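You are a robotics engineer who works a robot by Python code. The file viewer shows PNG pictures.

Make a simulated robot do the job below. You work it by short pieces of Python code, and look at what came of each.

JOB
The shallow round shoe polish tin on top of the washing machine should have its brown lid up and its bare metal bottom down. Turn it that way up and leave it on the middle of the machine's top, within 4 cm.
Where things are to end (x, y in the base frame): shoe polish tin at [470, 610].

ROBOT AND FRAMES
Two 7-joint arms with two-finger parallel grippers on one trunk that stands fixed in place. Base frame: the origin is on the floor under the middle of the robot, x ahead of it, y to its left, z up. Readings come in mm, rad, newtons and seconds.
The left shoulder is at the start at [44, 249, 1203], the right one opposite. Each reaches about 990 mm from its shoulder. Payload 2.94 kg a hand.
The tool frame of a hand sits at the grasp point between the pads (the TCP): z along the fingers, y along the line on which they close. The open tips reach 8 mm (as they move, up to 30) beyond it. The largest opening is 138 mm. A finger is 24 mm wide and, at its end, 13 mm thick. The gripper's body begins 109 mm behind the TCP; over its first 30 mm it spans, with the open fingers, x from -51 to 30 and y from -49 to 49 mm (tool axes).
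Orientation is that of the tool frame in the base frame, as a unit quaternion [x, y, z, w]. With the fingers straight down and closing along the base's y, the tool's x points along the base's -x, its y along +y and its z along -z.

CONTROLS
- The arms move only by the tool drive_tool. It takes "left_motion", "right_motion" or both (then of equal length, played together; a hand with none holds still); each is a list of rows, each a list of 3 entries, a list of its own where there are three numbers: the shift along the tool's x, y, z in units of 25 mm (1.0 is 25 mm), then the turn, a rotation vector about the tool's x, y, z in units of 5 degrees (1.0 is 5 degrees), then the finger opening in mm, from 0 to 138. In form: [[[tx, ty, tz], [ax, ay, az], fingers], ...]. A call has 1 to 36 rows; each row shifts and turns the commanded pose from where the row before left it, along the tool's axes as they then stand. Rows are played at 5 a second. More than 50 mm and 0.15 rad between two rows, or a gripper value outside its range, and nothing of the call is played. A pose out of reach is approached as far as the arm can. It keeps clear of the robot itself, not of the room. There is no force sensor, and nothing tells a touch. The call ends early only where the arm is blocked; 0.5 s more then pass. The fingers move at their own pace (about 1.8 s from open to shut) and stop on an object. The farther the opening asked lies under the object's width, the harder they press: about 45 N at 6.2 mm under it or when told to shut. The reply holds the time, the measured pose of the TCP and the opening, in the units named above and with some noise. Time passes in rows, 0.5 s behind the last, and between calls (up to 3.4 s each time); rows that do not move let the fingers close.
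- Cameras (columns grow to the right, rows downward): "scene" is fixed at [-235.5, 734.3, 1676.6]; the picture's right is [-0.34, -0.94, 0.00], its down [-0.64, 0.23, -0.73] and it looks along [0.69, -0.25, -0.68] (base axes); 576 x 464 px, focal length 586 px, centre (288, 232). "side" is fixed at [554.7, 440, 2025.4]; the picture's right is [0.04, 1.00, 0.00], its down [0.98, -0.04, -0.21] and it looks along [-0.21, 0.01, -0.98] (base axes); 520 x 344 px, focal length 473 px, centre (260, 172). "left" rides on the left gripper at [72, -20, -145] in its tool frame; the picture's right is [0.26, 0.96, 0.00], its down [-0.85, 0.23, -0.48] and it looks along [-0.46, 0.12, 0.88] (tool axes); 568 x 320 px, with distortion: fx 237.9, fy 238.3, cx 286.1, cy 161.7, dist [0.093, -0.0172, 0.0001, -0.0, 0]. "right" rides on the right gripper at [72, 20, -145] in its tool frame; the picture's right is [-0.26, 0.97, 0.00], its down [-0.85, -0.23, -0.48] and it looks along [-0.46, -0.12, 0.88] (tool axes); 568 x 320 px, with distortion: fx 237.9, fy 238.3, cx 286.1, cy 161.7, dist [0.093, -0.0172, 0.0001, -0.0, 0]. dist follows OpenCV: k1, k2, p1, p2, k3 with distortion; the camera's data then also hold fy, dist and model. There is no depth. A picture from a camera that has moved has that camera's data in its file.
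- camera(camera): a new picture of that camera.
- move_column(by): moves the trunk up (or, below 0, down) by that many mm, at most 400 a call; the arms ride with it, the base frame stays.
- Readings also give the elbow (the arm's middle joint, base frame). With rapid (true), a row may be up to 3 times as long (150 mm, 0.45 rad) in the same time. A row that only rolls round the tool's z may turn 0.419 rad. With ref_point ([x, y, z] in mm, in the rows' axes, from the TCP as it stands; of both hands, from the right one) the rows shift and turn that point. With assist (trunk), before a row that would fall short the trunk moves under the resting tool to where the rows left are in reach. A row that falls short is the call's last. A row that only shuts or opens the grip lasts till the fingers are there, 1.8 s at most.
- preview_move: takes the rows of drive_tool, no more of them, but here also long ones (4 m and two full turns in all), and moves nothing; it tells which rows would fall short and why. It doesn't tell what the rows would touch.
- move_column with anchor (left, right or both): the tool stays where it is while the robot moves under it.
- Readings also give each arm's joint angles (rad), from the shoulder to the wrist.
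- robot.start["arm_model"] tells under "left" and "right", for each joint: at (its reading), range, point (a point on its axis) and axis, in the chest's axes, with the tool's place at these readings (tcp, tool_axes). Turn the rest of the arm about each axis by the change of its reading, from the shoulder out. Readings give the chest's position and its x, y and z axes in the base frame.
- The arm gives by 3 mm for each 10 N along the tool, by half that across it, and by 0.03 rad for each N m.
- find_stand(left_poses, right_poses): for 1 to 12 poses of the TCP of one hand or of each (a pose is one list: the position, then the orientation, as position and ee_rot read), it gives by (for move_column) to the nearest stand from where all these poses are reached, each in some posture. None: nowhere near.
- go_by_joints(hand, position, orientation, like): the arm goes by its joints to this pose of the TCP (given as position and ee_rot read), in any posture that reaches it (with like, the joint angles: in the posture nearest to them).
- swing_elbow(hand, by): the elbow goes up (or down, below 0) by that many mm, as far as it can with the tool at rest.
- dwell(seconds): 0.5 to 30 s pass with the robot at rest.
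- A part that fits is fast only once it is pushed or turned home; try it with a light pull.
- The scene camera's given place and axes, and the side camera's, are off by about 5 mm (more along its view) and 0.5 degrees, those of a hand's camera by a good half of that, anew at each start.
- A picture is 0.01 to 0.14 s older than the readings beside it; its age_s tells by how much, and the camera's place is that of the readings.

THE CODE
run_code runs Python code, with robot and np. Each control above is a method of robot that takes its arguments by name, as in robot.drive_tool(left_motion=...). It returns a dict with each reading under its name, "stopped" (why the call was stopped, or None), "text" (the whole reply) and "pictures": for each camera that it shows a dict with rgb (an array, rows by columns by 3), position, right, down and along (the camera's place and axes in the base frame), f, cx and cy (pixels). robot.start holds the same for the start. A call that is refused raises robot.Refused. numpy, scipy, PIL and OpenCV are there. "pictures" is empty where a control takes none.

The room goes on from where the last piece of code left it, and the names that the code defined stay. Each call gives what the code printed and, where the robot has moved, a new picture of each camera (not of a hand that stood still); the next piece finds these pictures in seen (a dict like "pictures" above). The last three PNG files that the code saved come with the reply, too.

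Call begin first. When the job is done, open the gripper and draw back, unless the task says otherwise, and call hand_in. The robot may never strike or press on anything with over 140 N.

Request:
begin()

```text
The code runs in /workdir/runs/start0.
time_s: 0.0
left_position: [449.6, 545.7, 1210.5]
left_ee_rot: [0.001, 1.0, 0.0, 0.0]
left_opening: 138.0
left_joint angles: [-0.058, 2.15, 0.368, 1.7, 2.173, -1.681, 0.293]
left_elbow: [94.8, 555.6, 1411.4]
right_position: [508.8, 29.5, 1167.7]
right_ee_rot: [0.001, 1.0, 0.0, 0.0]
right_opening: 138.1
right_joint angles: [1.95, 0.668, -1.319, 1.401, -1.199, 1.693, -1.969]
right_elbow: [410.8, -300.7, 1370.9]
trunk travel left (down, up): [-375.0, 359.0]
chest position: [26.0, 0.5, 1204.5]
chest axes: [[0.9975, -0.0004, -0.0701], [0.0004, 1.0, -0.0004], [0.0701, 0.0004, 0.9975]]
at 0 s; pictures: scene, right, left, side
```

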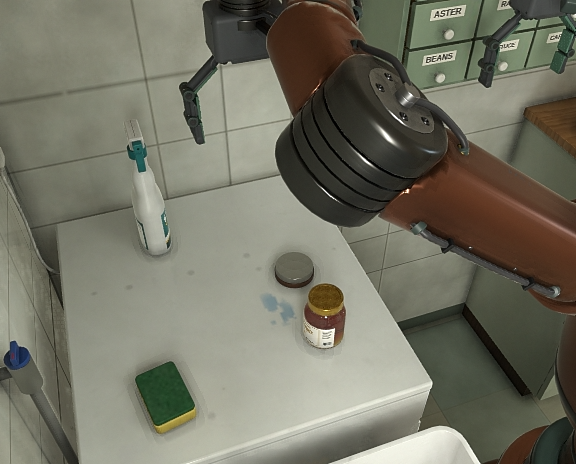

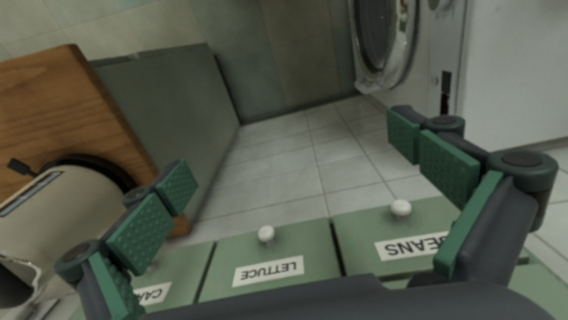

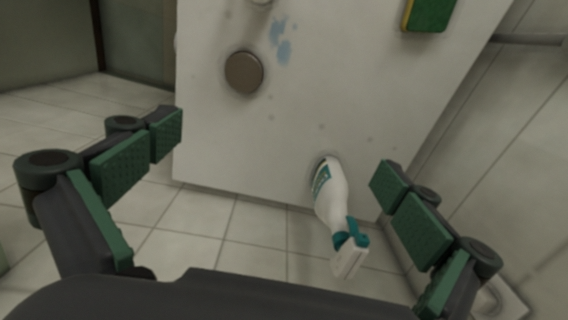

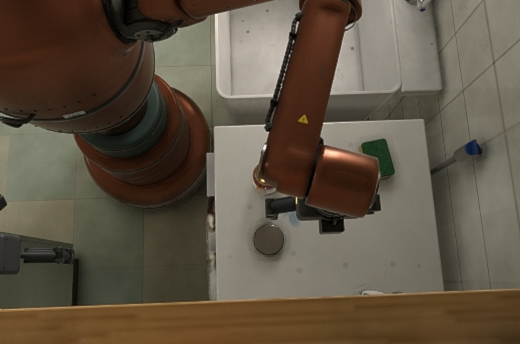

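```python
import cv2, json
from PIL import Image
s=robot.start
for k,v in s.items():
    if k not in('pictures','text'): print(k,v)
for k,p in s['pictures'].items():
    print(k,{a:b for a,b in p.items() if a!='rgb'})
def crop(p,x0,y0,x1,y1,sc,name):
    im=Image.fromarray(p['rgb'][y0:y1,x0:x1]).resize(((x1-x0)*sc,(y1-y0)*sc),Image.BICUBIC); im.save(name)
P=s['pictures']
crop(P['scene'],240,220,380,360,7,'a.png')
crop(P['left'],190,0,330,120,7,'b.png')
crop(P['side'],200,110,460,310,4,'c.png')
```

```text
stopped None
time_s 0.0
left_position [449.6, 545.7, 1210.5]
left_ee_rot [0.001, 1.0, 0.0, 0.0]
left_opening 138.0
left_joint angles [-0.058, 2.15, 0.368, 1.7, 2.173, -1.681, 0.293]
left_elbow [94.8, 555.6, 1411.4]
right_position [508.8, 29.5, 1167.7]
right_ee_rot [0.001, 1.0, 0.0, 0.0]
right_opening 138.1
right_joint angles [1.95, 0.668, -1.319, 1.401, -1.199, 1.693, -1.969]
right_elbow [410.8, -300.7, 1370.9]
trunk travel left (down, up) [-375.0, 359.0]
chest position [26.0, 0.5, 1204.5]
chest axes [[0.9975, -0.0004, -0.0701], [0.0004, 1.0, -0.0004], [0.0701, 0.0004, 0.9975]]
arm_model {'left': {'at': [-0.05847, 2.15007, 0.36774, 1.69908, 2.17311, -1.68023, 0.29287], 'range': [[-1.15192, 2.96706], [-0.40143, 2.56563], [-2.56563, 2.56563], [0.03491, 2.51327], [-2.86234, 2.86234], [-2.00713, 2.00713], [-3.00197, 3.00197]], 'point': [[19.6, 174.5, 0.1], [18.3, 248.4, 0.2], [20.1, 342.4, 61.7], [54.4, 556.0, 213.0], [162.9, 549.9, 250.7], [403.1, 545.4, 293.5], [407.0, 545.4, 238.7]], 'axis': [[0.0001, -0.9552, -0.2959], [0.9983, 0.0173, -0.0554], [-0.0159, -0.8368, -0.5472], [0.3068, 0.5168, -0.7992], [-0.9418, 0.2862, -0.1765], [-0.2871, -0.9577, -0.0207], [-0.071, -0.0003, 0.9975]], 'slides': [False, False, False, False, False, False, False], 'tcp': [421.3, 545.4, 37.2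], 'tool_axes': [[-0.9975, -0.0008, -0.071], [-0.0008, 1.0, 0.0002], [0.071, 0.0003, -0.9975]]}, 'right': {'at': [1.94918, 0.66846, -1.31895, 1.40115, -1.19956, 1.69245, -1.96821], 'range': [[-1.15192, 2.96706], [-0.40143, 2.56563], [-2.56563, 2.56563], [0.03491, 2.51327], [-2.86234, 2.86234], [-2.00713, 2.00713], [-3.00197, 3.00197]], 'point': [[19.6, -175.4, 0.0], [39.9, -240.5, 28.6], [137.3, -267.7, 77.5], [371.8, -300.5, 194.3], [439.1, -212.1, 224.1], [467.0, 28.2, 255.3], [470.8, 28.4, 200.4]], 'axis': [[-0.0001, -0.9555, 0.2952], [0.3698, -0.2743, -0.8877], [0.8667, -0.2424, 0.4359], [-0.4416, 0.0336, 0.8966], [0.375, 0.9147, 0.1504], [-0.9198, 0.3874, -0.0629], [0.0694, 0.0029, -0.9976]], 'slides': [False, False, False, False, False, False, False], 'tcp': [484.8, 28.9, -1.1], 'tool_axes': [[-0.9976, 0.0005, -0.0694], [0.0003, 1.0, 0.0029], [0.0694, 0.0029, -0.9976]]}}
scene {'position': array([-235.5,  734.3, 1676.6]), 'right': array([-0.3413, -0.9399,  0.    ]), 'down': array([-0.641 ,  0.2328, -0.7314]), 'along': array([ 0.6875, -0.2496, -0.682 ]), 'f': 586.0, 'cx': 288.0, 'cy': 232.0, 'age_s': 0.125}
right {'position': array([ 439.1,   48.7, 1313.4]), 'right': array([0.2634, 0.9646, 0.0019]), 'down': array([ 0.8483, -0.2326,  0.4757]), 'along': array([ 0.4594, -0.1237, -0.8796]), 'f': 237.9, 'cx': 286.1, 'cy': 161.7, 'fy': 238.3, 'dist': array([ 0.093 , -0.0172,  0.0001, -0.    ,  0.    ]), 'model': 'radial', 'age_s': 0.049}
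left {'position': array([ 377.5,  525.5, 1356.7]), 'right': array([-0.2622,  0.9651, -0.0012]), 'down': array([0.8484, 0.2311, 0.4762]), 'along': array([ 0.4598,  0.1238, -0.8793]), 'f': 237.9, 'cx': 286.1, 'cy': 161.7, 'fy': 238.3, 'dist': array([ 0.093 , -0.0172,  0.0001, -0.    ,  0.    ]), 'model': 'radial', 'age_s': 0.056}
side {'position': array([ 554.7,  440. , 2025.4]), 'right': array([0.0394, 0.9992, 0.    ]), 'down': array([ 0.9761, -0.0385, -0.2137]), 'along': array([-0.2136,  0.0084, -0.9769]), 'f': 472.6, 'cx': 260.0, 'cy': 172.0, 'age_s': 0.113}
at 0 s; pictures: a.png, b.png, c.png
```

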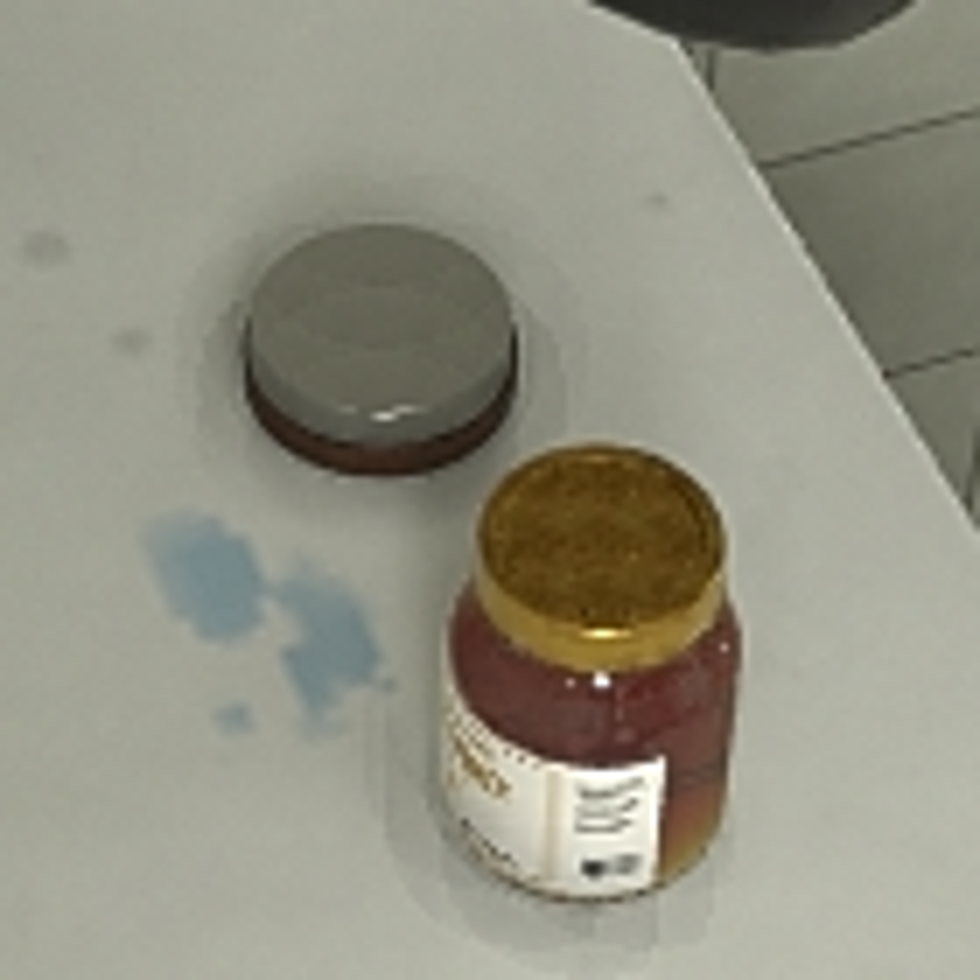

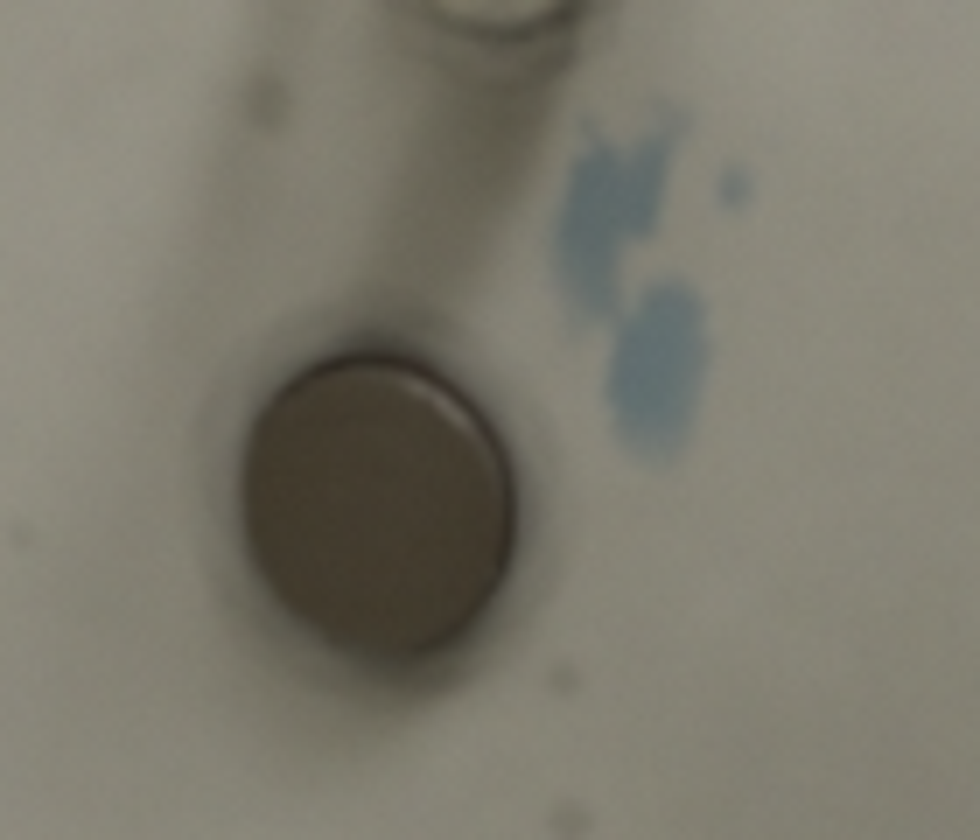

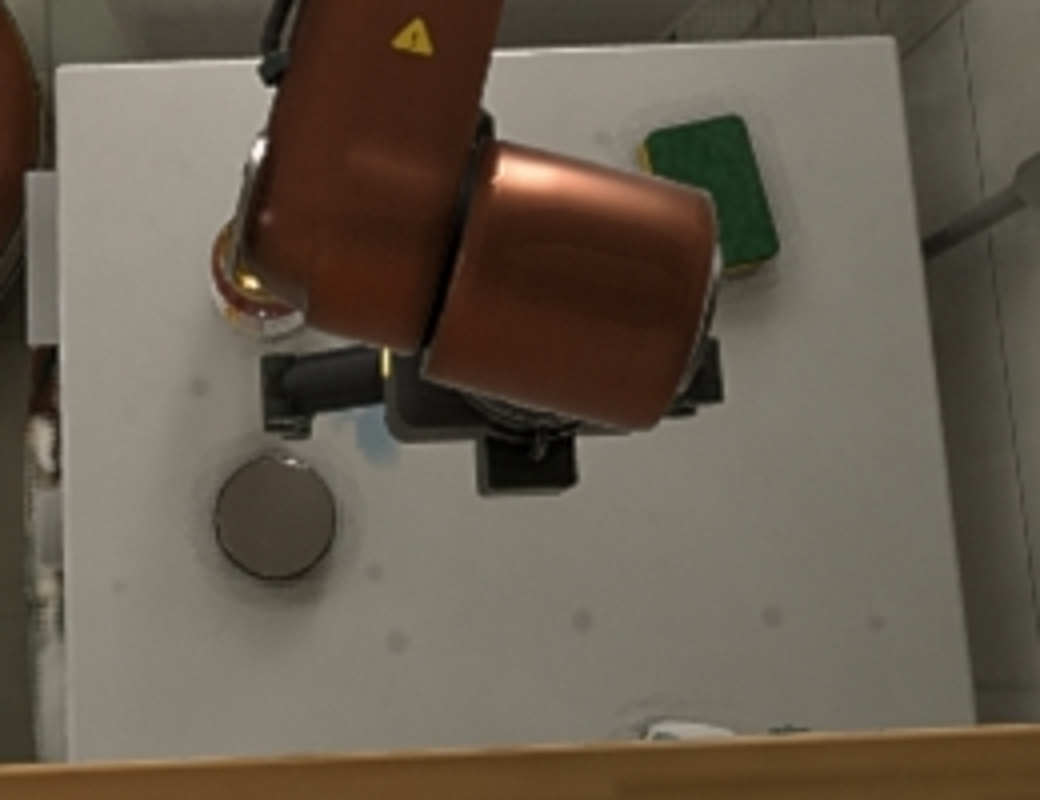

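```python
from scipy.spatial.transform import Rotation as Rot
def ray(p,u,v):
    if 'dist' in p:
        K=np.array([[p['f'],0,p['cx']],[0,p['fy'],p['cy']],[0,0,1]])
        x,y=cv2.undistortPoints(np.array([[[u,v]]],float),K,np.array(p['dist'],float))[0,0]
    else: x,y=(u-p['cx'])/p['f'],(v-p['cy'])/p['f']
    d=x*np.array(p['right'])+y*np.array(p['down'])+np.array(p['along'])
    return np.array(p['position'],float),d/np.linalg.norm(d)
def proj(p,X):
    X=np.atleast_2d(np.array(X,float))-p['position']
    c=np.stack([X@p['right'],X@p['down'],X@p['along']],1)
    x,y=c[:,0]/c[:,2],c[:,1]/c[:,2]
    if 'dist' in p:
        r2=x*x+y*y;k=1+p['dist'][0]*r2+p['dist'][1]*r2*r2
        return np.stack([p['cx']+p['f']*x*k,p['cy']+p['fy']*y*k],1)
    return np.stack([p['cx']+p['f']*x,p['cy']+p['f']*y],1)
def tri(rs):
    A=np.zeros((3,3));b=np.zeros(3)
    for o,d in rs:
        M=np.eye(3)-np.outer(d,d);A+=M;b+=M@o
    X=np.linalg.solve(A,b)
    return X.round(1),[round(float(np.linalg.norm(np.cross(X-o,d))),1) for o,d in rs]
def onz(p,u,v,z):
    o,d=ray(p,u,v);return (o+d*(z-o[2])/d[2]).round(1)
sc=lambda x,y:ray(P['scene'],240+x/7-.5,220+y/7-.5)
lf=lambda x,y:ray(P['left'],190+x/7-.5,y/7-.5)
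sd=lambda x,y:ray(P['side'],200+x/4-.5,110+y/4-.5)
print('tin top',tri([sc(381,322),lf(375,510),sd(275,518)]))
print('spot1',tri([sc(130,341),lf(563,679),sd(374,571)]))
print('spot2',tri([sc(45,247),lf(570,820),sd(398,641)]))
print('spot3',tri([sc(657,200),lf(18,535),sd(119,586)]))
print('blue',tri([sc(234,716),lf(733,186)]))
for z in (850,860,870):
    print(z,[onz(P['scene'],*uv,z) for uv in [(431,382),(57,224),(324,338),(155,247),(166,400)]])
    print(z,[onz(P['side'],*uv,z) for uv in [(214,126),(424,119),(217,300),(443,290)]])
```

```text
tin top (array([467.9, 465.2, 887.1]), [2.5, 4.4, 3.3])
spot1 (array([501.3, 523.9, 867.9]), [3.4, 4.0, 2.8])
spot2 (array([542.6, 535.6, 867.9]), [3.6, 5.1, 3.0])
spot3 (array([504.3, 369.5, 866.6]), [2.2, 3.7, 2.6])
blue (array([370.2, 539.6, 871.4]), [2.4, 2.4])
850 [array([183.1, 335.5, 850. ]), array([786.4, 879.1, 850. ]), array([323.4, 465.1, 850. ]), array([647.5, 698.5, 850. ]), array([297.3, 746.2, 850. ])]
850 [array([170.6, 335.4, 850. ]), array([173.1, 883.4, 850. ]), array([608.3, 334.4, 850. ]), array([606.5, 880. , 850. ])]
860 [array([178. , 340.3, 860. ]), array([774. , 877.4, 860. ]), array([316.6, 468.3, 860. ]), array([636.8, 699. , 860. ]), array([290.9, 746. , 860. ])]
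860 [array([173.9, 336.3, 860. ]), array([176.3, 879.6, 860. ]), array([607.8, 335.3, 860. ]), array([606. , 876.3, 860. ])]
870 [array([172.9, 345.1, 870. ]), array([761.7, 875.6, 870. ]), array([309.9, 471.6, 870. ]), array([626.2, 699.4, 870. ]), array([284.4, 745.9, 870. ])]
870 [array([177.1, 337.2, 870. ]), array([179.6, 875.8, 870. ]), array([607.4, 336.2, 870. ]), array([605.6, 872.5, 870. ])]
at 0 s; pictures: none, as the robot has not moved
```

```python
print('beans',tri([ray(P['scene'],440,78),ray(P['right'],401,208)]))
print('lettuce',tri([ray(P['scene'],503,68),ray(P['right'],266,233)]))
print('jar base',onz(P['scene'],324,332,868), onz(P['left'],261,-5,868))
for z in (950,970,990): print('jar top',z,onz(P['scene'],325.5,296,z))
def Rfrom(z,y):
    z=np.array(z,float);z/=np.linalg.norm(z);y=np.array(y,float);y-=z*(y@z);y/=np.linalg.norm(y)
    return np.stack([np.cross(y,z),y,z],1)
def pose(p,R): return [float(a) for a in p]+[float(a) for a in Rot.from_matrix(R).as_quat()]
for t in (0,15,25,35,45):
  for az in (0,20):
    a=np.radians(t);b=np.radians(az)
    h=np.array([np.sin(b),np.cos(b),0])
    z=h*np.sin(a)+np.array([0,0,-np.cos(a)])
    for sgn in (1,-1):
        R=Rfrom(z,sgn*np.array([np.cos(b),-np.sin(b),0]))
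        p=np.array([468,465,880])-15*z
        try:
            r=robot.find_stand(right_poses=[pose(p,R)])
            print(t,az,sgn,R[:,0].round(2),r['text'][:200])
        except Exception as e: print(e)
```

```text
beans (array([ 615.9,  117. , 1130.1]), [2.8, 2.8])
lettuce (array([ 609.6,  -18.3, 1131.8]), [0.9, 0.9])
jar base [322.9 466.1 868. ] [343.  472.7 868. ]
jar top 950 [332.6 463.1 950. ]
jar top 970 [316.9 470.6 970. ]
jar top 990 [301.3 478.1 990. ]
0 0 1 [0. 1. 0.] by: None
0 0 -1 [-0. -1. -0.] by: None
0 20 1 [0.34 0.94 0.  ] by: None
0 20 -1 [-0.34 -0.94 -0.  ] by: None
15 0 1 [0.   0.97 0.26] by: None
15 0 -1 [-0.   -0.97 -0.26] by: None
15 20 1 [0.33 0.91 0.26] by: None
15 20 -1 [-0.33 -0.91 -0.26] by: None
25 0 1 [0.   0.91 0.42] by: -200.0
25 0 -1 [-0.   -0.91 -0.42] by: -200.0
25 20 1 [0.31 0.85 0.42] by: -200.0
25 20 -1 [-0.31 -0.85 -0.42] by: -200.0
35 0 1 [0.   0.82 0.57] by: -200.0
35 0 -1 [-0.   -0.82 -0.57] by: -200.0
35 20 1 [0.28 0.77 0.57] by: -200.0
35 20 -1 [-0.28 -0.77 -0.57] by: -200.0
45 0 1 [0.   0.71 0.71] by: -200.0
45 0 -1 [-0.   -0.71 -0.71] by: -200.0
45 20 1 [0.24 0.66 0.71] by: -200.0
45 20 -1 [-0.24 -0.66 -0.71] by: -200.0
at 0 s; pictures: scene, side
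```

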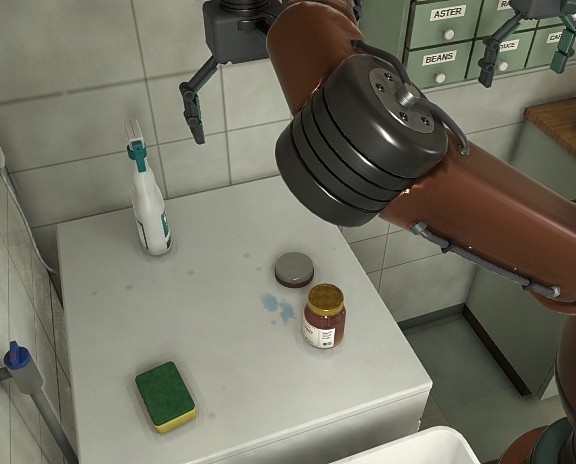

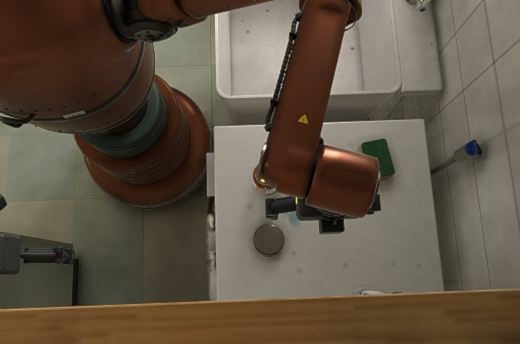

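```python
S=dict(robot.start)
def upd(r):
    for k,v in r.items():
        if k not in ('pictures','text'): S[k]=v
    if r.get('stopped'): print('STOPPED',r['stopped'])
    return r
def cur(h): return np.array(S[h+'_position'],float),Rot.from_quat(S[h+'_ee_rot']).as_matrix()
OP={'left':138.,'right':138.}
def nrows(p0,R0,p1,R1,step,astep):
    a=np.linalg.norm(Rot.from_matrix(R0.T@R1).as_rotvec())
    return max(1,int(np.ceil(max(np.linalg.norm(p1-p0)/step,a/astep))))
def rows(p0,R0,p1,R1,op,n):
    rv=Rot.from_matrix(R0.T@R1).as_rotvec();out=[]
    for i in range(n):
        Ri=R0@Rot.from_rotvec(rv*i/n).as_matrix()
        out.append([list(map(float,Ri.T@(p1-p0)/n/25)),list(map(float,np.degrees(rv)/n/5)),float(op)])
    return out
def show(h):
    p,R=cur(h);print(h,p,'x',R[:,0].round(3),'z',R[:,2].round(3),'op',S[h+'_opening'],'q',S[h+'_joint angles'],'elb',S[h+'_elbow'])
def mv(h,p1=None,R1=None,op=None,step=25,astep=0.1,preview=False,quiet=False):
    p0,R0=cur(h)
    p1=p0 if p1 is None else np.array(p1,float);R1=R0 if R1 is None else R1
    o=OP[h] if op is None else op
    n=nrows(p0,R0,p1,R1,step,astep);rw=rows(p0,R0,p1,R1,o,n)
    if preview:
        print(robot.preview_move(**{h+'_motion':rw})['text']);return
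    OP[h]=o
    for i in range(0,n,36):
        r=upd(robot.drive_tool(**{h+'_motion':rw[i:i+36]}))
        if r.get('stopped'): break
    if not quiet: show(h)
    return r
def grip(h,op):
    OP[h]=op
    r=upd(robot.drive_tool(**{h+'_motion':[[[0,0,0],[0,0,0],float(op)]]}));show(h);return r
def cam(c): return robot.camera(camera=c)['pictures'][c]
DOWN=Rfrom([0,0,-1],[0,1,0])
r=mv('left',[490,490,1060],DOWN)
print(r['text'])
V=[cam('left')]
crop(V[0],142,0,426,220,4,'a.png')
```

```text
left [ 489.1  490.  1058.5] x [-1.     0.002  0.002] z [-0.002  0.    -1.   ] op 138.0 q [-0.468, 2.297, 0.415, 1.868, 2.168, -1.197, 0.387] elb [150.2, 528.0, 1427.5]
time_s: 2.0
left_position: [489.1, 490.0, 1058.5]
left_ee_rot: [0.001, 1.0, 0.0, -0.001]
left_opening: 138.0
left_joint angles: [-0.468, 2.297, 0.415, 1.868, 2.168, -1.197, 0.387]
left_elbow: [150.2, 528.0, 1427.5]
right_position: [508.7, 29.7, 1167.8]
right_ee_rot: [0.0, 1.0, 0.0, 0.0]
right_opening: 138.1
right_joint angles: [1.95, 0.668, -1.319, 1.401, -1.199, 1.693, -1.969]
right_elbow: [410.8, -300.7, 1370.9]
left joints allow a turn about the tool's z of: [3.491, -2.793]
trunk travel left (down, up): [-375.0, 359.0]
chest position: [25.9, 0.6, 1204.5]
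chest axes: [[0.9975, 0.0, -0.07], [-0.0001, 1.0, -0.0004], [0.07, 0.0004, 0.9975]]
at 2 s; pictures: scene, left, side, a.png
```

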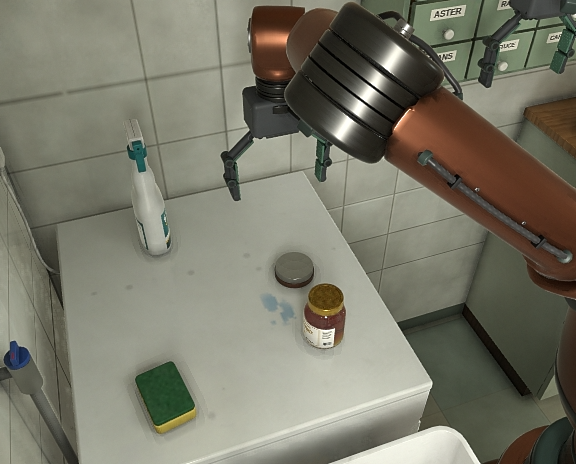

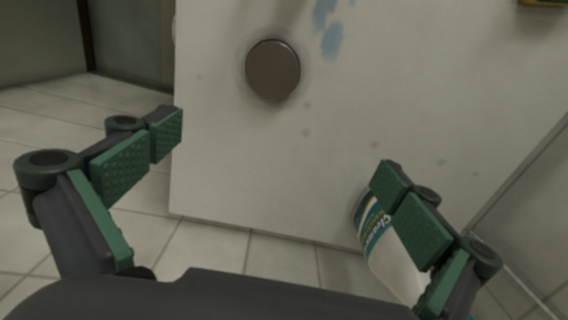

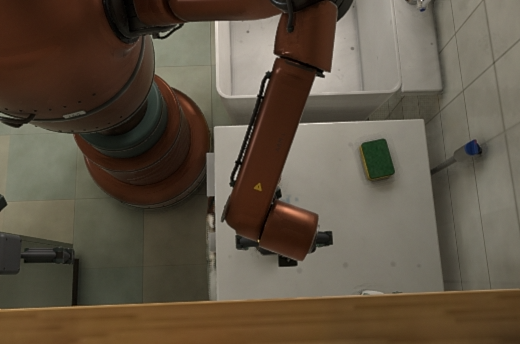

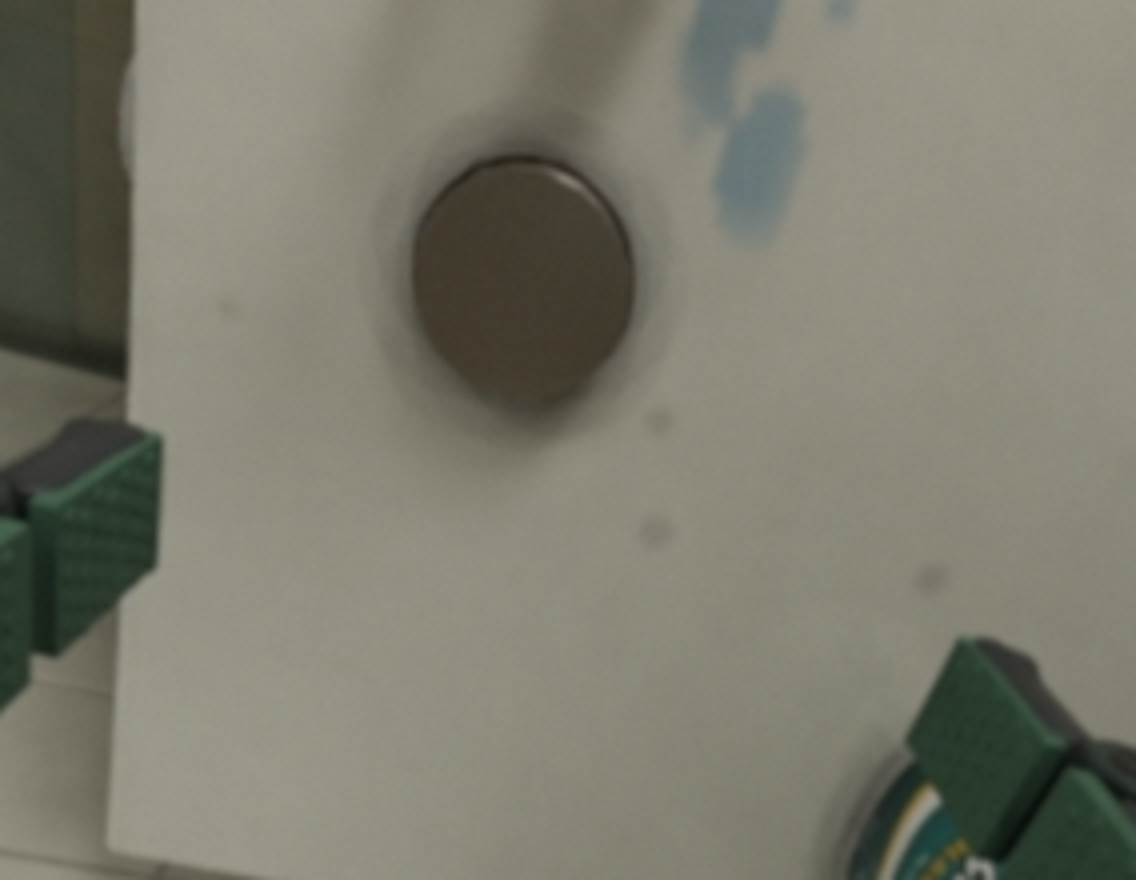

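```python
mv('left',[430,440,1040],DOWN); V.append(cam('left')); S1=dict(S)
grip('left',72); V.append(cam('left'));S2=dict(S); sc2=cam('scene')
crop(V[1],142,0,426,220,4,'a.png')
crop(V[2],142,50,426,270,4,'b.png')
crop(sc2,240,100,380,260,6,'c.png')
```

```text
left [ 428.9  439.7 1042.6] x [-1.     0.002  0.   ] z [ 0.  0. -1.] op 138.0 q [-0.211, 2.147, 0.281, 2.185, 2.028, -1.227, 0.635] elb [108.2, 559.2, 1401.7]
left [ 430.2  441.5 1042.6] x [-1.     0.002 -0.   ] z [-0.    -0.002 -1.   ] op 71.9 q [-0.215, 2.149, 0.284, 2.182, 2.032, -1.227, 0.632] elb [109.2, 558.5, 1403.1]
at 5 s; pictures: scene, left, side, a.png, b.png, c.png
```

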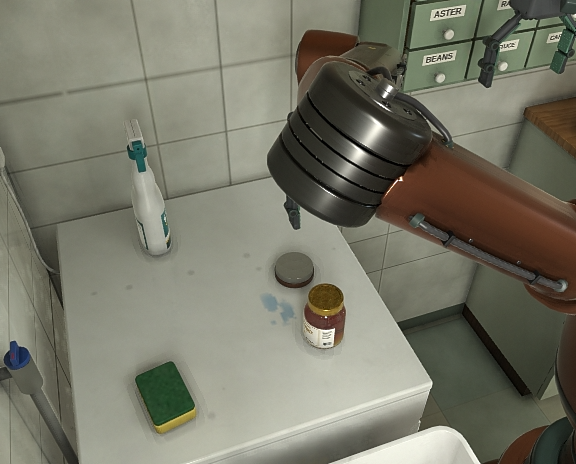

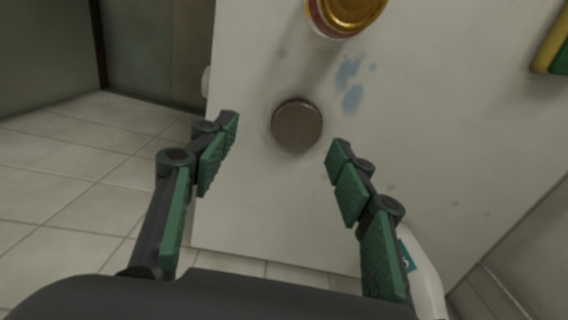

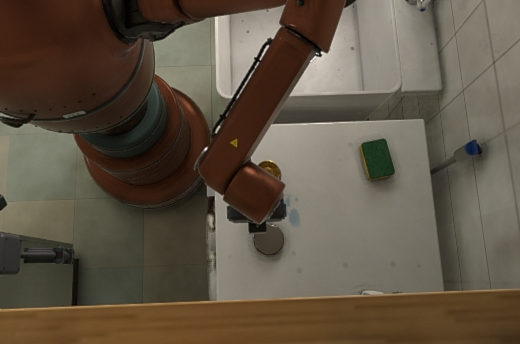

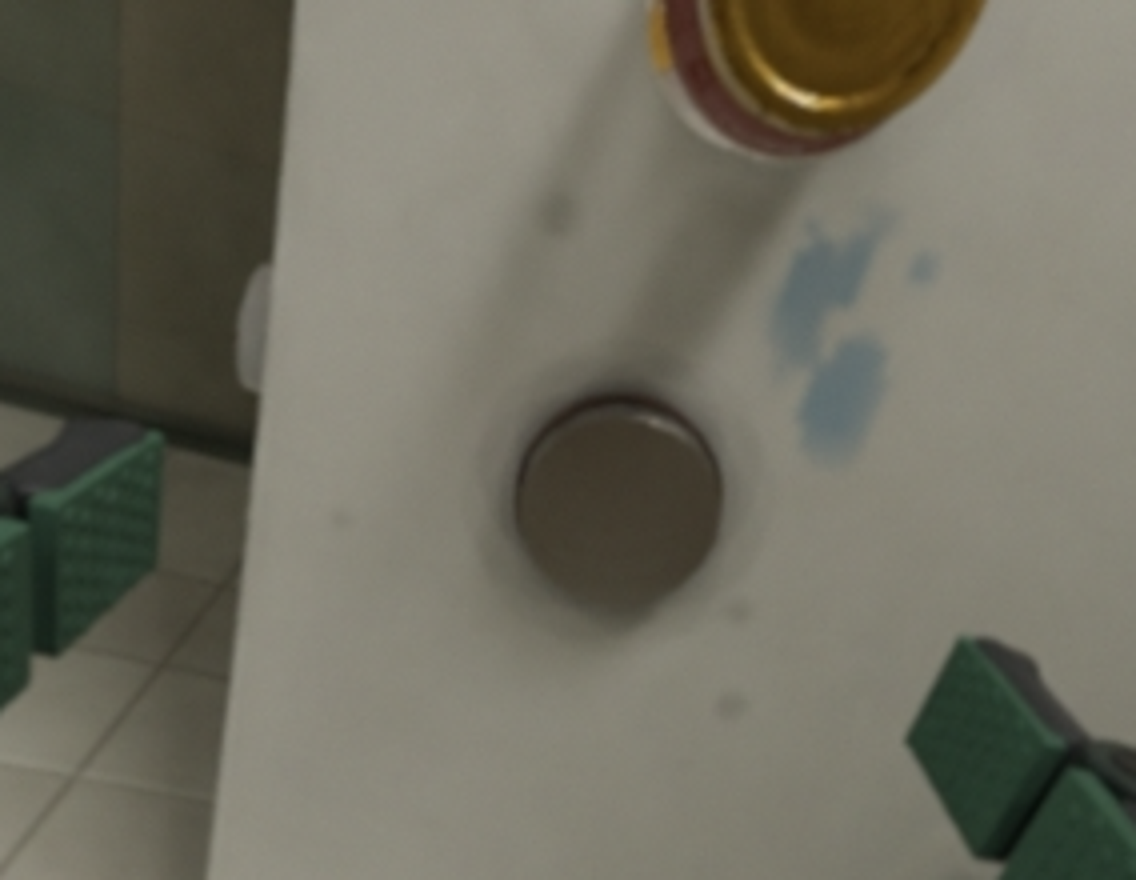

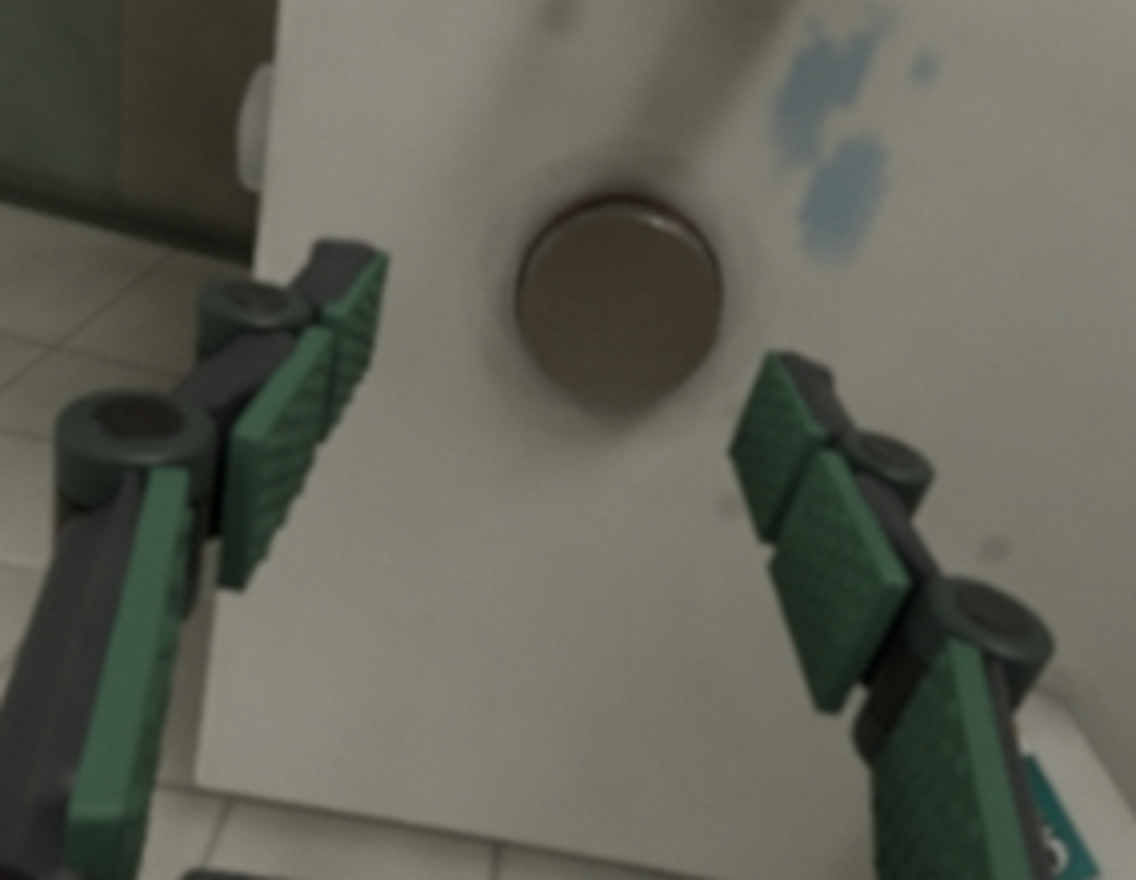

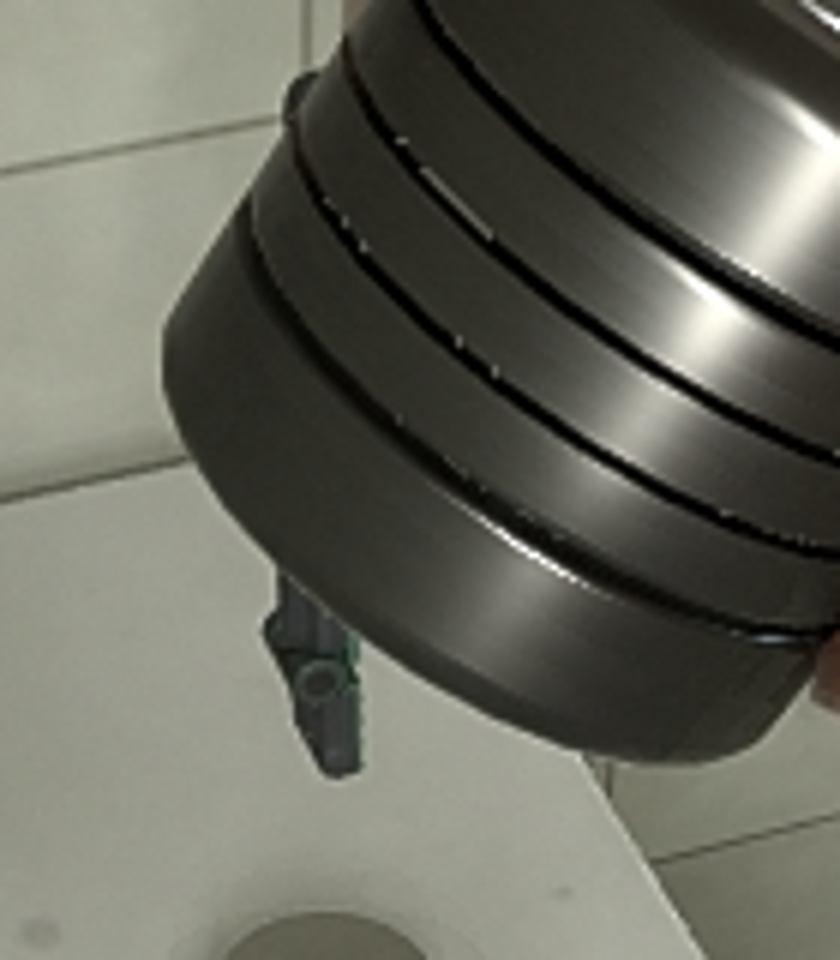

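```python
v0=lambda x,y:ray(V[0],142+x/4-.5,y/4-.5)
v1=lambda x,y:ray(V[1],142+x/4-.5,y/4-.5)
v2=lambda x,y:ray(V[2],142+x/4-.5,50+y/4-.5)
print('spot1',tri([lf(563,679),v0(658,420),v1(738,609)]))
print('spot2',tri([lf(570,820),v0(655,532),v1(731,706)]))
print('spot3',tri([lf(18,535),v0(227,307),v1(341,518)]))
print('spot4',tri([lf(265,103),v1(557,212)]))
print('blue',tri([lf(733,186),v1(923,268)]))
print('tin',tri([lf(375,510),v0(523,282),v1(619,508)]))
def tool_pt(r,St,yy,h='left'):
    p=np.array(St[h+'_position']);R=Rot.from_quat(St[h+'_ee_rot']).as_matrix()
    o=R.T@(r[0]-p);d=R.T@r[1];return (o+d*(yy-o[1])/d[1]).round(1)
print('open',[tool_pt(v1(*a),S1,y) for a,y in [((162,433),-69),((158,567),-69),((963,638),69),((906,740),69),((50,502),-69),((1060,745),69)]])
print('72',[tool_pt(v2(*a),S2,y) for a,y in [((387,254),-36),((372,360),-36),((770,352),36),((729,452),36),((826,438),36),((906,583),36),((835,712),36)]])
```

```text
spot1 (array([500.5, 523.9, 853. ]), [0.6, 0.6, 1.2])
spot2 (array([541.5, 535.6, 855.2]), [0.3, 0.9, 0.9])
spot3 (array([502. , 369.9, 858.3]), [1.5, 0.6, 1.8])
spot4 (array([383.6, 421.5, 861.1]), [0.4, 0.4])
blue (array([369.2, 537.6, 858.3]), [0.1, 0.1])
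tin (array([465.2, 464.9, 874.5]), [0.7, 0.1, 0.7])
open [array([ 12.9, -69. ,   4. ]), array([-11.3, -69. ,   6. ]), array([11.7, 69. ,  7.8]), array([-11.4,  69. ,   8.5]), array([ 14.5, -69. , -31.4]), array([ 13.6,  69. , -28.2])]
72 [array([ 24.6, -36. ,  -6.9]), array([  4.8, -36. ,  -1.5]), array([12.1, 36. , 30.6]), array([-11.5,  36. ,  31.1]), array([ 15.5,  36. , -12. ]), array([ 16.6,  36. , -51.2]), array([ -5.1,  36. , -50.7])]
at 5 s; pictures: none, as the robot has not moved
```

```python
Rz=lambda d:Rot.from_euler('z',d,degrees=True).as_matrix()
views=[(P['left'],dict(robot.start))]
def snap(h='left'):
    robot.dwell(seconds=0.5)
    r=upd(robot.camera(camera=h));views.append((r['pictures'][h],dict(S)));return r['pictures'][h]
OP['left']=138
mv('left',[470,470,1020],DOWN);snap()
mv('left',[480,420,1020],Rz(80)@DOWN);snap()
mv('left',[480,500,1020],DOWN,quiet=True)
mv('left',[460,580,1020],Rz(-80)@DOWN);snap()
mv('left',[490,520,1020],Rz(-150)@DOWN);snap()
ims=[v[0]['rgb'] for v in views[1:]]
Image.fromarray(np.vstack([np.hstack(ims[:2]),np.hstack(ims[2:4])])).save('a.png')
```

```text
left [ 469.6  467.1 1018.4] x [-1.    -0.008 -0.   ] z [-0.     0.002 -1.   ] op 138.0 q [-0.469, 2.274, 0.375, 2.012, 2.082, -1.094, 0.506] elb [150.2, 535.7, 1421.8]
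left [ 479.6  423.5 1020.5] x [-0.178 -0.984 -0.003] z [ 0.003  0.003 -1.   ] op 138.0 q [-0.524, 2.36, 0.459, 2.042, 2.117, -1.051, 1.976] elb [171.8, 516.0, 1434.0]
left [ 459.7  582.8 1019.7] x [-0.165  0.986  0.004] z [ 0.001  0.004 -1.   ] op 138.0 q [-0.632, 2.019, 0.574, 1.815, 1.936, -1.321, -1.114] elb [106.8, 585.8, 1352.3]
left [ 490.3  515.3 1020.4] x [ 0.865  0.502 -0.005] z [-0.007  0.002 -1.   ] op 138.0 q [-0.778, 2.171, 0.707, 1.84, 2.004, -1.241, -2.206] elb [148.9, 561.3, 1377.9]
at 21 s; pictures: scene, left, side, a.png
```

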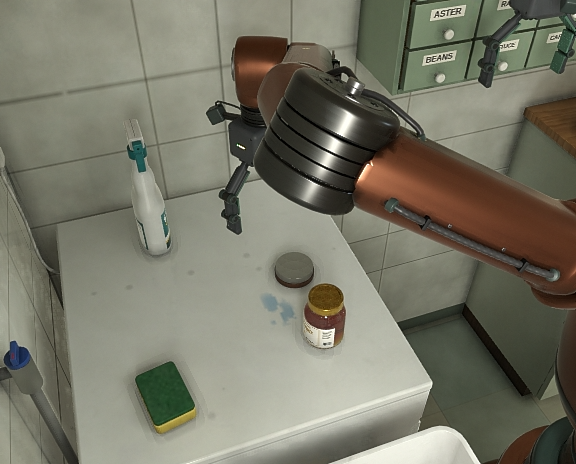

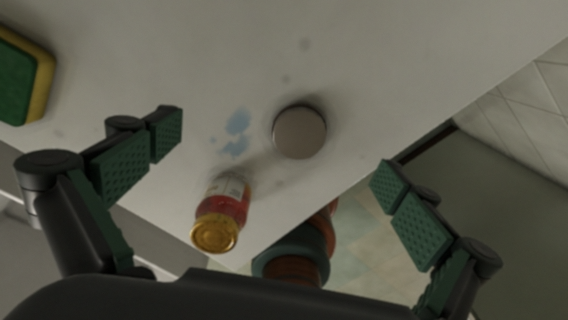

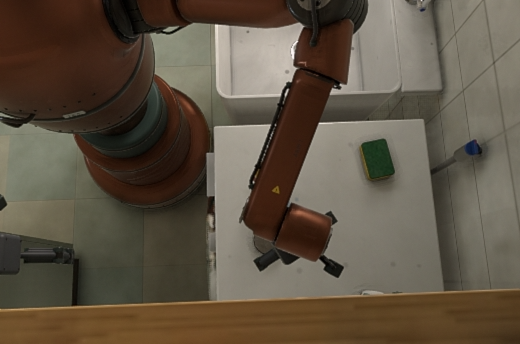

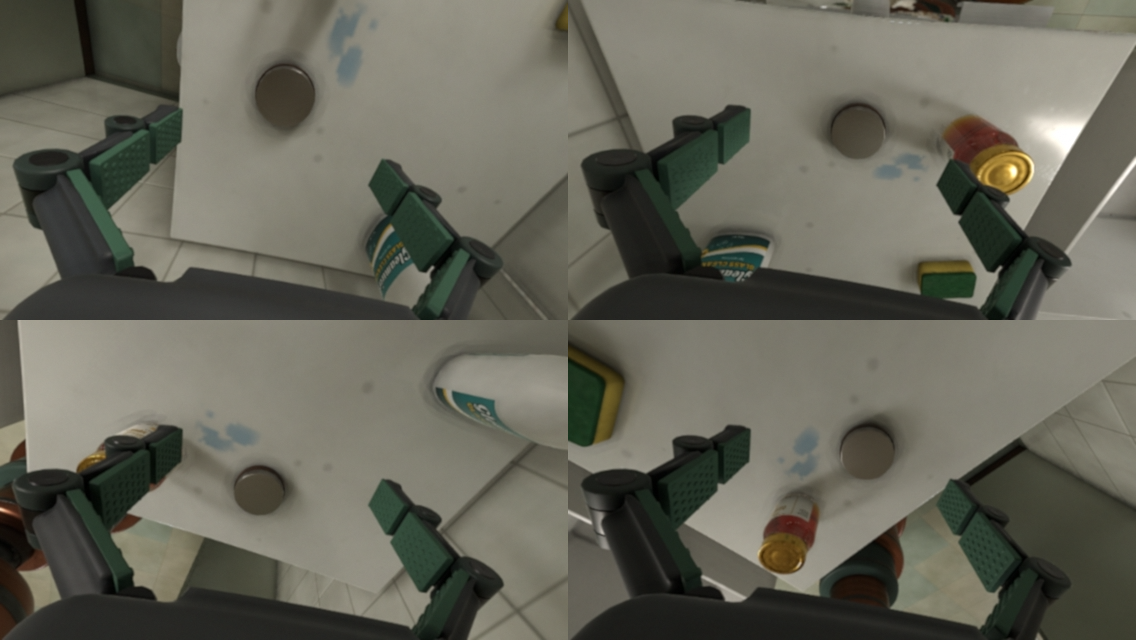

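```python
from scipy.optimize import least_squares
from scipy.ndimage import gaussian_filter
pts0={'s1':[500.5,523.9,858],'s2':[541.5,535.6,858],'s3':[502,370,858],'s4':[383.6,421.5,858],'bl':[369.2,537.6,858]}
allv=[v[0] for v in views]+[V[0],V[1]]
def blob(p,uv,rad=6):
    g=p['rgb'].astype(float)[...,0]
    d=gaussian_filter(g,1.5)-gaussian_filter(g,4.5)
    u,v=int(round(uv[0])),int(round(uv[1]))
    if u<8 or v<8 or u>g.shape[1]-9 or v>g.shape[0]-9: return None
    w=d[v-rad:v+rad+1,u-rad:u+rad+1];j,i=np.unravel_index(w.argmin(),w.shape)
    if i in(0,2*rad) or j in (0,2*rad): return None
    fx=.5*(w[j,i-1]-w[j,i+1])/(w[j,i-1]-2*w[j,i]+w[j,i+1]);fy=.5*(w[j-1,i]-w[j+1,i])/(w[j-1,i]-2*w[j,i]+w[j+1,i])
    return np.array([u-rad+i+fx,v-rad+j+fy]),w[j,i]
obs=[]
for vi,p in enumerate(allv):
    for k,X in pts0.items():
        uv=proj(p,X)[0];b=blob(p,uv)
        if b is not None:
            print(vi,k,uv.round(1),(b[0]-uv).round(1),round(b[1],1))
            if -16<b[1]<-1.5: obs.append((vi,k,b[0]))
def adj(p,c):
    q=dict(p);M=np.stack([p['right'],p['down'],p['along']],1)
    q['position']=p['position']+M@c[:3];M2=M@Rot.from_rotvec(c[3:]).as_matrix()
    q['right'],q['down'],q['along']=M2.T;return q
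keys=list(pts0)
def res(x):
    c=x[:6];z=x[6];r=[]
    for vi,k,uv in obs:
        i=keys.index(k);r+=list((proj(adj(allv[vi],c),[x[7+2*i],x[8+2*i],z])[0]-uv)/0.6)
    return np.r_[r,c[:3]/2.5,c[3:]/0.005]
x0=np.r_[np.zeros(6),858,np.array([pts0[k][:2] for k in keys]).ravel()]
f=least_squares(res,x0,loss='soft_l1');print(f.x.round(4));print((res(f.x)[:-6]*.6).round(1))
print(np.sqrt(np.diag(np.linalg.inv(f.jac.T@f.jac))).round(3))
CL=f.x[:6]
```

```text
0 s1 [270.  97.] [ 0.3 -0.1] -5.4
0 s2 [271.  117.1] [-0.  -0.1] -7.2
0 s3 [193.   75.8] [-0.3  0.3] -3.4
0 s4 [227.8  14.1] [-0.3 -0.1] -10.1
0 bl [294.2  26.1] [0.3 0.5] -11.3
1 s1 [318.8 131.9] [ 0.9 -1.4] -6.4
1 s2 [317.  159.4] [ 0.3 -1.1] -7.1
1 s3 [204.2 102. ] [ 0.7 -0.8] -5.3
1 bl [372.1  24.5] [0.3 0.4] -12.6
2 s1 [266.8 166.2] [-3.6 -2.2] -5.5
2 s2 [239. 171.] [-3.8 -2.2] -7.2
2 s3 [271.2  50.5] [-5.6 -2.5] -5.4
2 s4 [361.4 103.7] [-4.8 -2.1] -8.6
2 bl [352.5 180.5] [-4.7 -1.8] -10.9
3 s3 [256.2 224.2] [ 2.5 -5.1] -2.9
3 s4 [194.4 175.7] [ 2.7 -5.2] -9.0
5 s1 [306.5 105.1] [ 0.1 -0.1] -7.3
5 s2 [305.7 132.7] [-0.4  0.1] -7.9
5 s3 [198.4  75.7] [-0.   0.7] -4.8
6 s1 [325.9 153.7] [ 0.7 -1. ] -5.3
6 s2 [324.1 177.2] [ 0.2 -1.2] -7.5
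6 s3 [225.8 129.6] [ 1.  -0.1] -4.3
6 s4 [280.6  52.6] [ 0.1 -0.6] -9.2
6 bl [372.2  66.4] [-0.2  0.7] -12.9
[ 8.660000e-02  2.767900e+00  1.210800e+00 -2.900000e-03  3.600000e-03
  7.100000e-03  8.523502e+02  5.048214e+02  5.283679e+02  5.468205e+02
  5.394390e+02  5.064658e+02  3.721211e+02  3.864628e+02  4.248089e+02
  3.729879e+02  5.432175e+02]
[ 0.1 -0.   0.1  0.   0.2 -0.1  0.3 -0.   0.2 -0.1 -0.4  0.5 -0.3  0.2
  0.   0.8 -0.2  0.5 -0.1  0.3 -0.1  0.1  0.1  0.  -0.3 -0.2 -0.1 -0.2
  0.2  0.7 -0.2  0.3  0.3 -0.2  0.4 -0.4  0.5 -0.3 -0.3 -0.4 -0.2 -0.1
 -0.6 -0.5  0.2 -0.   0.3 -0.9]
[1.230e+00 2.054e+00 2.781e+00 3.000e-03 4.000e-03 5.000e-03 3.827e+00
 6.190e-01 7.080e-01 7.240e-01 7.710e-01 7.300e-01 7.460e-01 7.830e-01
 7.690e-01 1.021e+00 9.630e-01]
at 21 s; pictures: none, as the robot has not moved
```

```python
for it in range(2):
    obs=[]
    for vi,p in enumerate(allv):
        for i,k in enumerate(keys):
            uv=proj(adj(p,f.x[:6]),[f.x[7+2*i],f.x[8+2*i],f.x[6]])[0];b=blob(p,uv,4)
            if b is not None and -16<b[1]<-2.5: obs.append((vi,k,b[0]))
    f=least_squares(res,f.x,loss='soft_l1')
np.set_printoptions(suppress=True,linewidth=160)
print([(a,b) for a,b,c in obs]);print(f.x.round(4));print((res(f.x)[:-6]*.6).round(1))
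print(np.sqrt(np.diag(np.linalg.inv(f.jac.T@f.jac))).round(3))
CL=f.x[:6];ZT=f.x[6]
PT={k:np.array([f.x[7+2*i],f.x[8+2*i],ZT]) for i,k in enumerate(keys)}
A=[adj(p,CL) for p in allv]
print('tin',tri([ray(A[0],190+375/7-.5,510/7-.5),ray(A[5],142+523/4-.5,282/4-.5),ray(A[6],142+619/4-.5,508/4-.5),ray(A[2],290.5,133),ray(A[3],259.5,172),ray(A[4],299,133)]))
def circ(c,r,n=(0,0,1),N=48):
    n=np.array(n,float);n/=np.linalg.norm(n);a=np.cross(n,[0.3,0.5,0.1]);a/=np.linalg.norm(a);b=np.cross(n,a)
    t=np.linspace(0,2*np.pi,N,endpoint=False);return np.array(c)+r*(np.outer(np.cos(t),a)+np.outer(np.sin(t),b))
def over(p,sets,cen,half=45,scl=6):
    u,v=proj(p,cen)[0].round().astype(int)
    im=np.array(Image.fromarray(p['rgb']).crop((u-half,v-half,u+half,v+half)).resize((2*half*scl,)*2,Image.BICUBIC))
    for X,col in sets:
        for a,b in proj(p,X): cv2.circle(im,(int((a-u+half+.5)*scl),int((b-v+half+.5)*scl)),1,col,-1)
    return im
Image.fromarray(np.vstack([np.hstack([over(A[i],[],[470,468,870]) for i in ii]) for ii in((1,2),(3,4))])).save('a.png')
```

```text
[(0, 's1'), (0, 's2'), (0, 's3'), (0, 's4'), (0, 'bl'), (1, 's1'), (1, 's2'), (1, 's3'), (1, 'bl'), (2, 's1'), (2, 's2'), (2, 's3'), (2, 's4'), (2, 'bl'), (3, 's1'), (3, 's2'), (3, 's3'), (3, 's4'), (3, 'bl'), (4, 's1'), (4, 's2'), (4, 's3'), (4, 's4'), (4, 'bl'), (5, 's1'), (5, 's2'), (5, 's3'), (6, 's1'), (6, 's2'), (6, 's3'), (6, 's4'), (6, 'bl')]
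[ -0.1776   2.1451   0.9255  -0.0033   0.0042   0.0064 851.5029 504.57   528.3403 546.9653 539.7581 506.3776 371.6199 386.1725 424.2901 372.4682 543.0102]
[ 0.2 -0.1  0.2  0.2  0.2 -0.1  0.3 -0.   0.2 -0.1 -0.4  0.5 -0.2  0.4 -0.   0.8 -0.3  0.6  0.2  0.4 -0.   0.3  0.4  0.  -0.1 -0.2  0.1 -0.3 -0.4  0.4  0.2
  0.3  0.1  0.7 -0.3  0.5 -0.2  0.   0.  -0.7 -0.1  0.7  0.1 -0.7 -0.3 -0.6 -0.1 -0.6  0.4 -0.2  0.6 -0.1  0.5 -0.2 -0.3 -0.4 -0.2  0.1 -0.7 -0.5 -0.   0.
  0.1 -0.9]
[1.154 1.869 2.578 0.003 0.003 0.004 3.364 0.466 0.482 0.53  0.55  0.651 0.683 0.635 0.656 0.726 0.629]
tin (array([469.7, 468.3, 866.6]), [1.2, 1.0, 0.8, 0.8, 1.4, 0.3])
at 21 s; pictures: a.png
```

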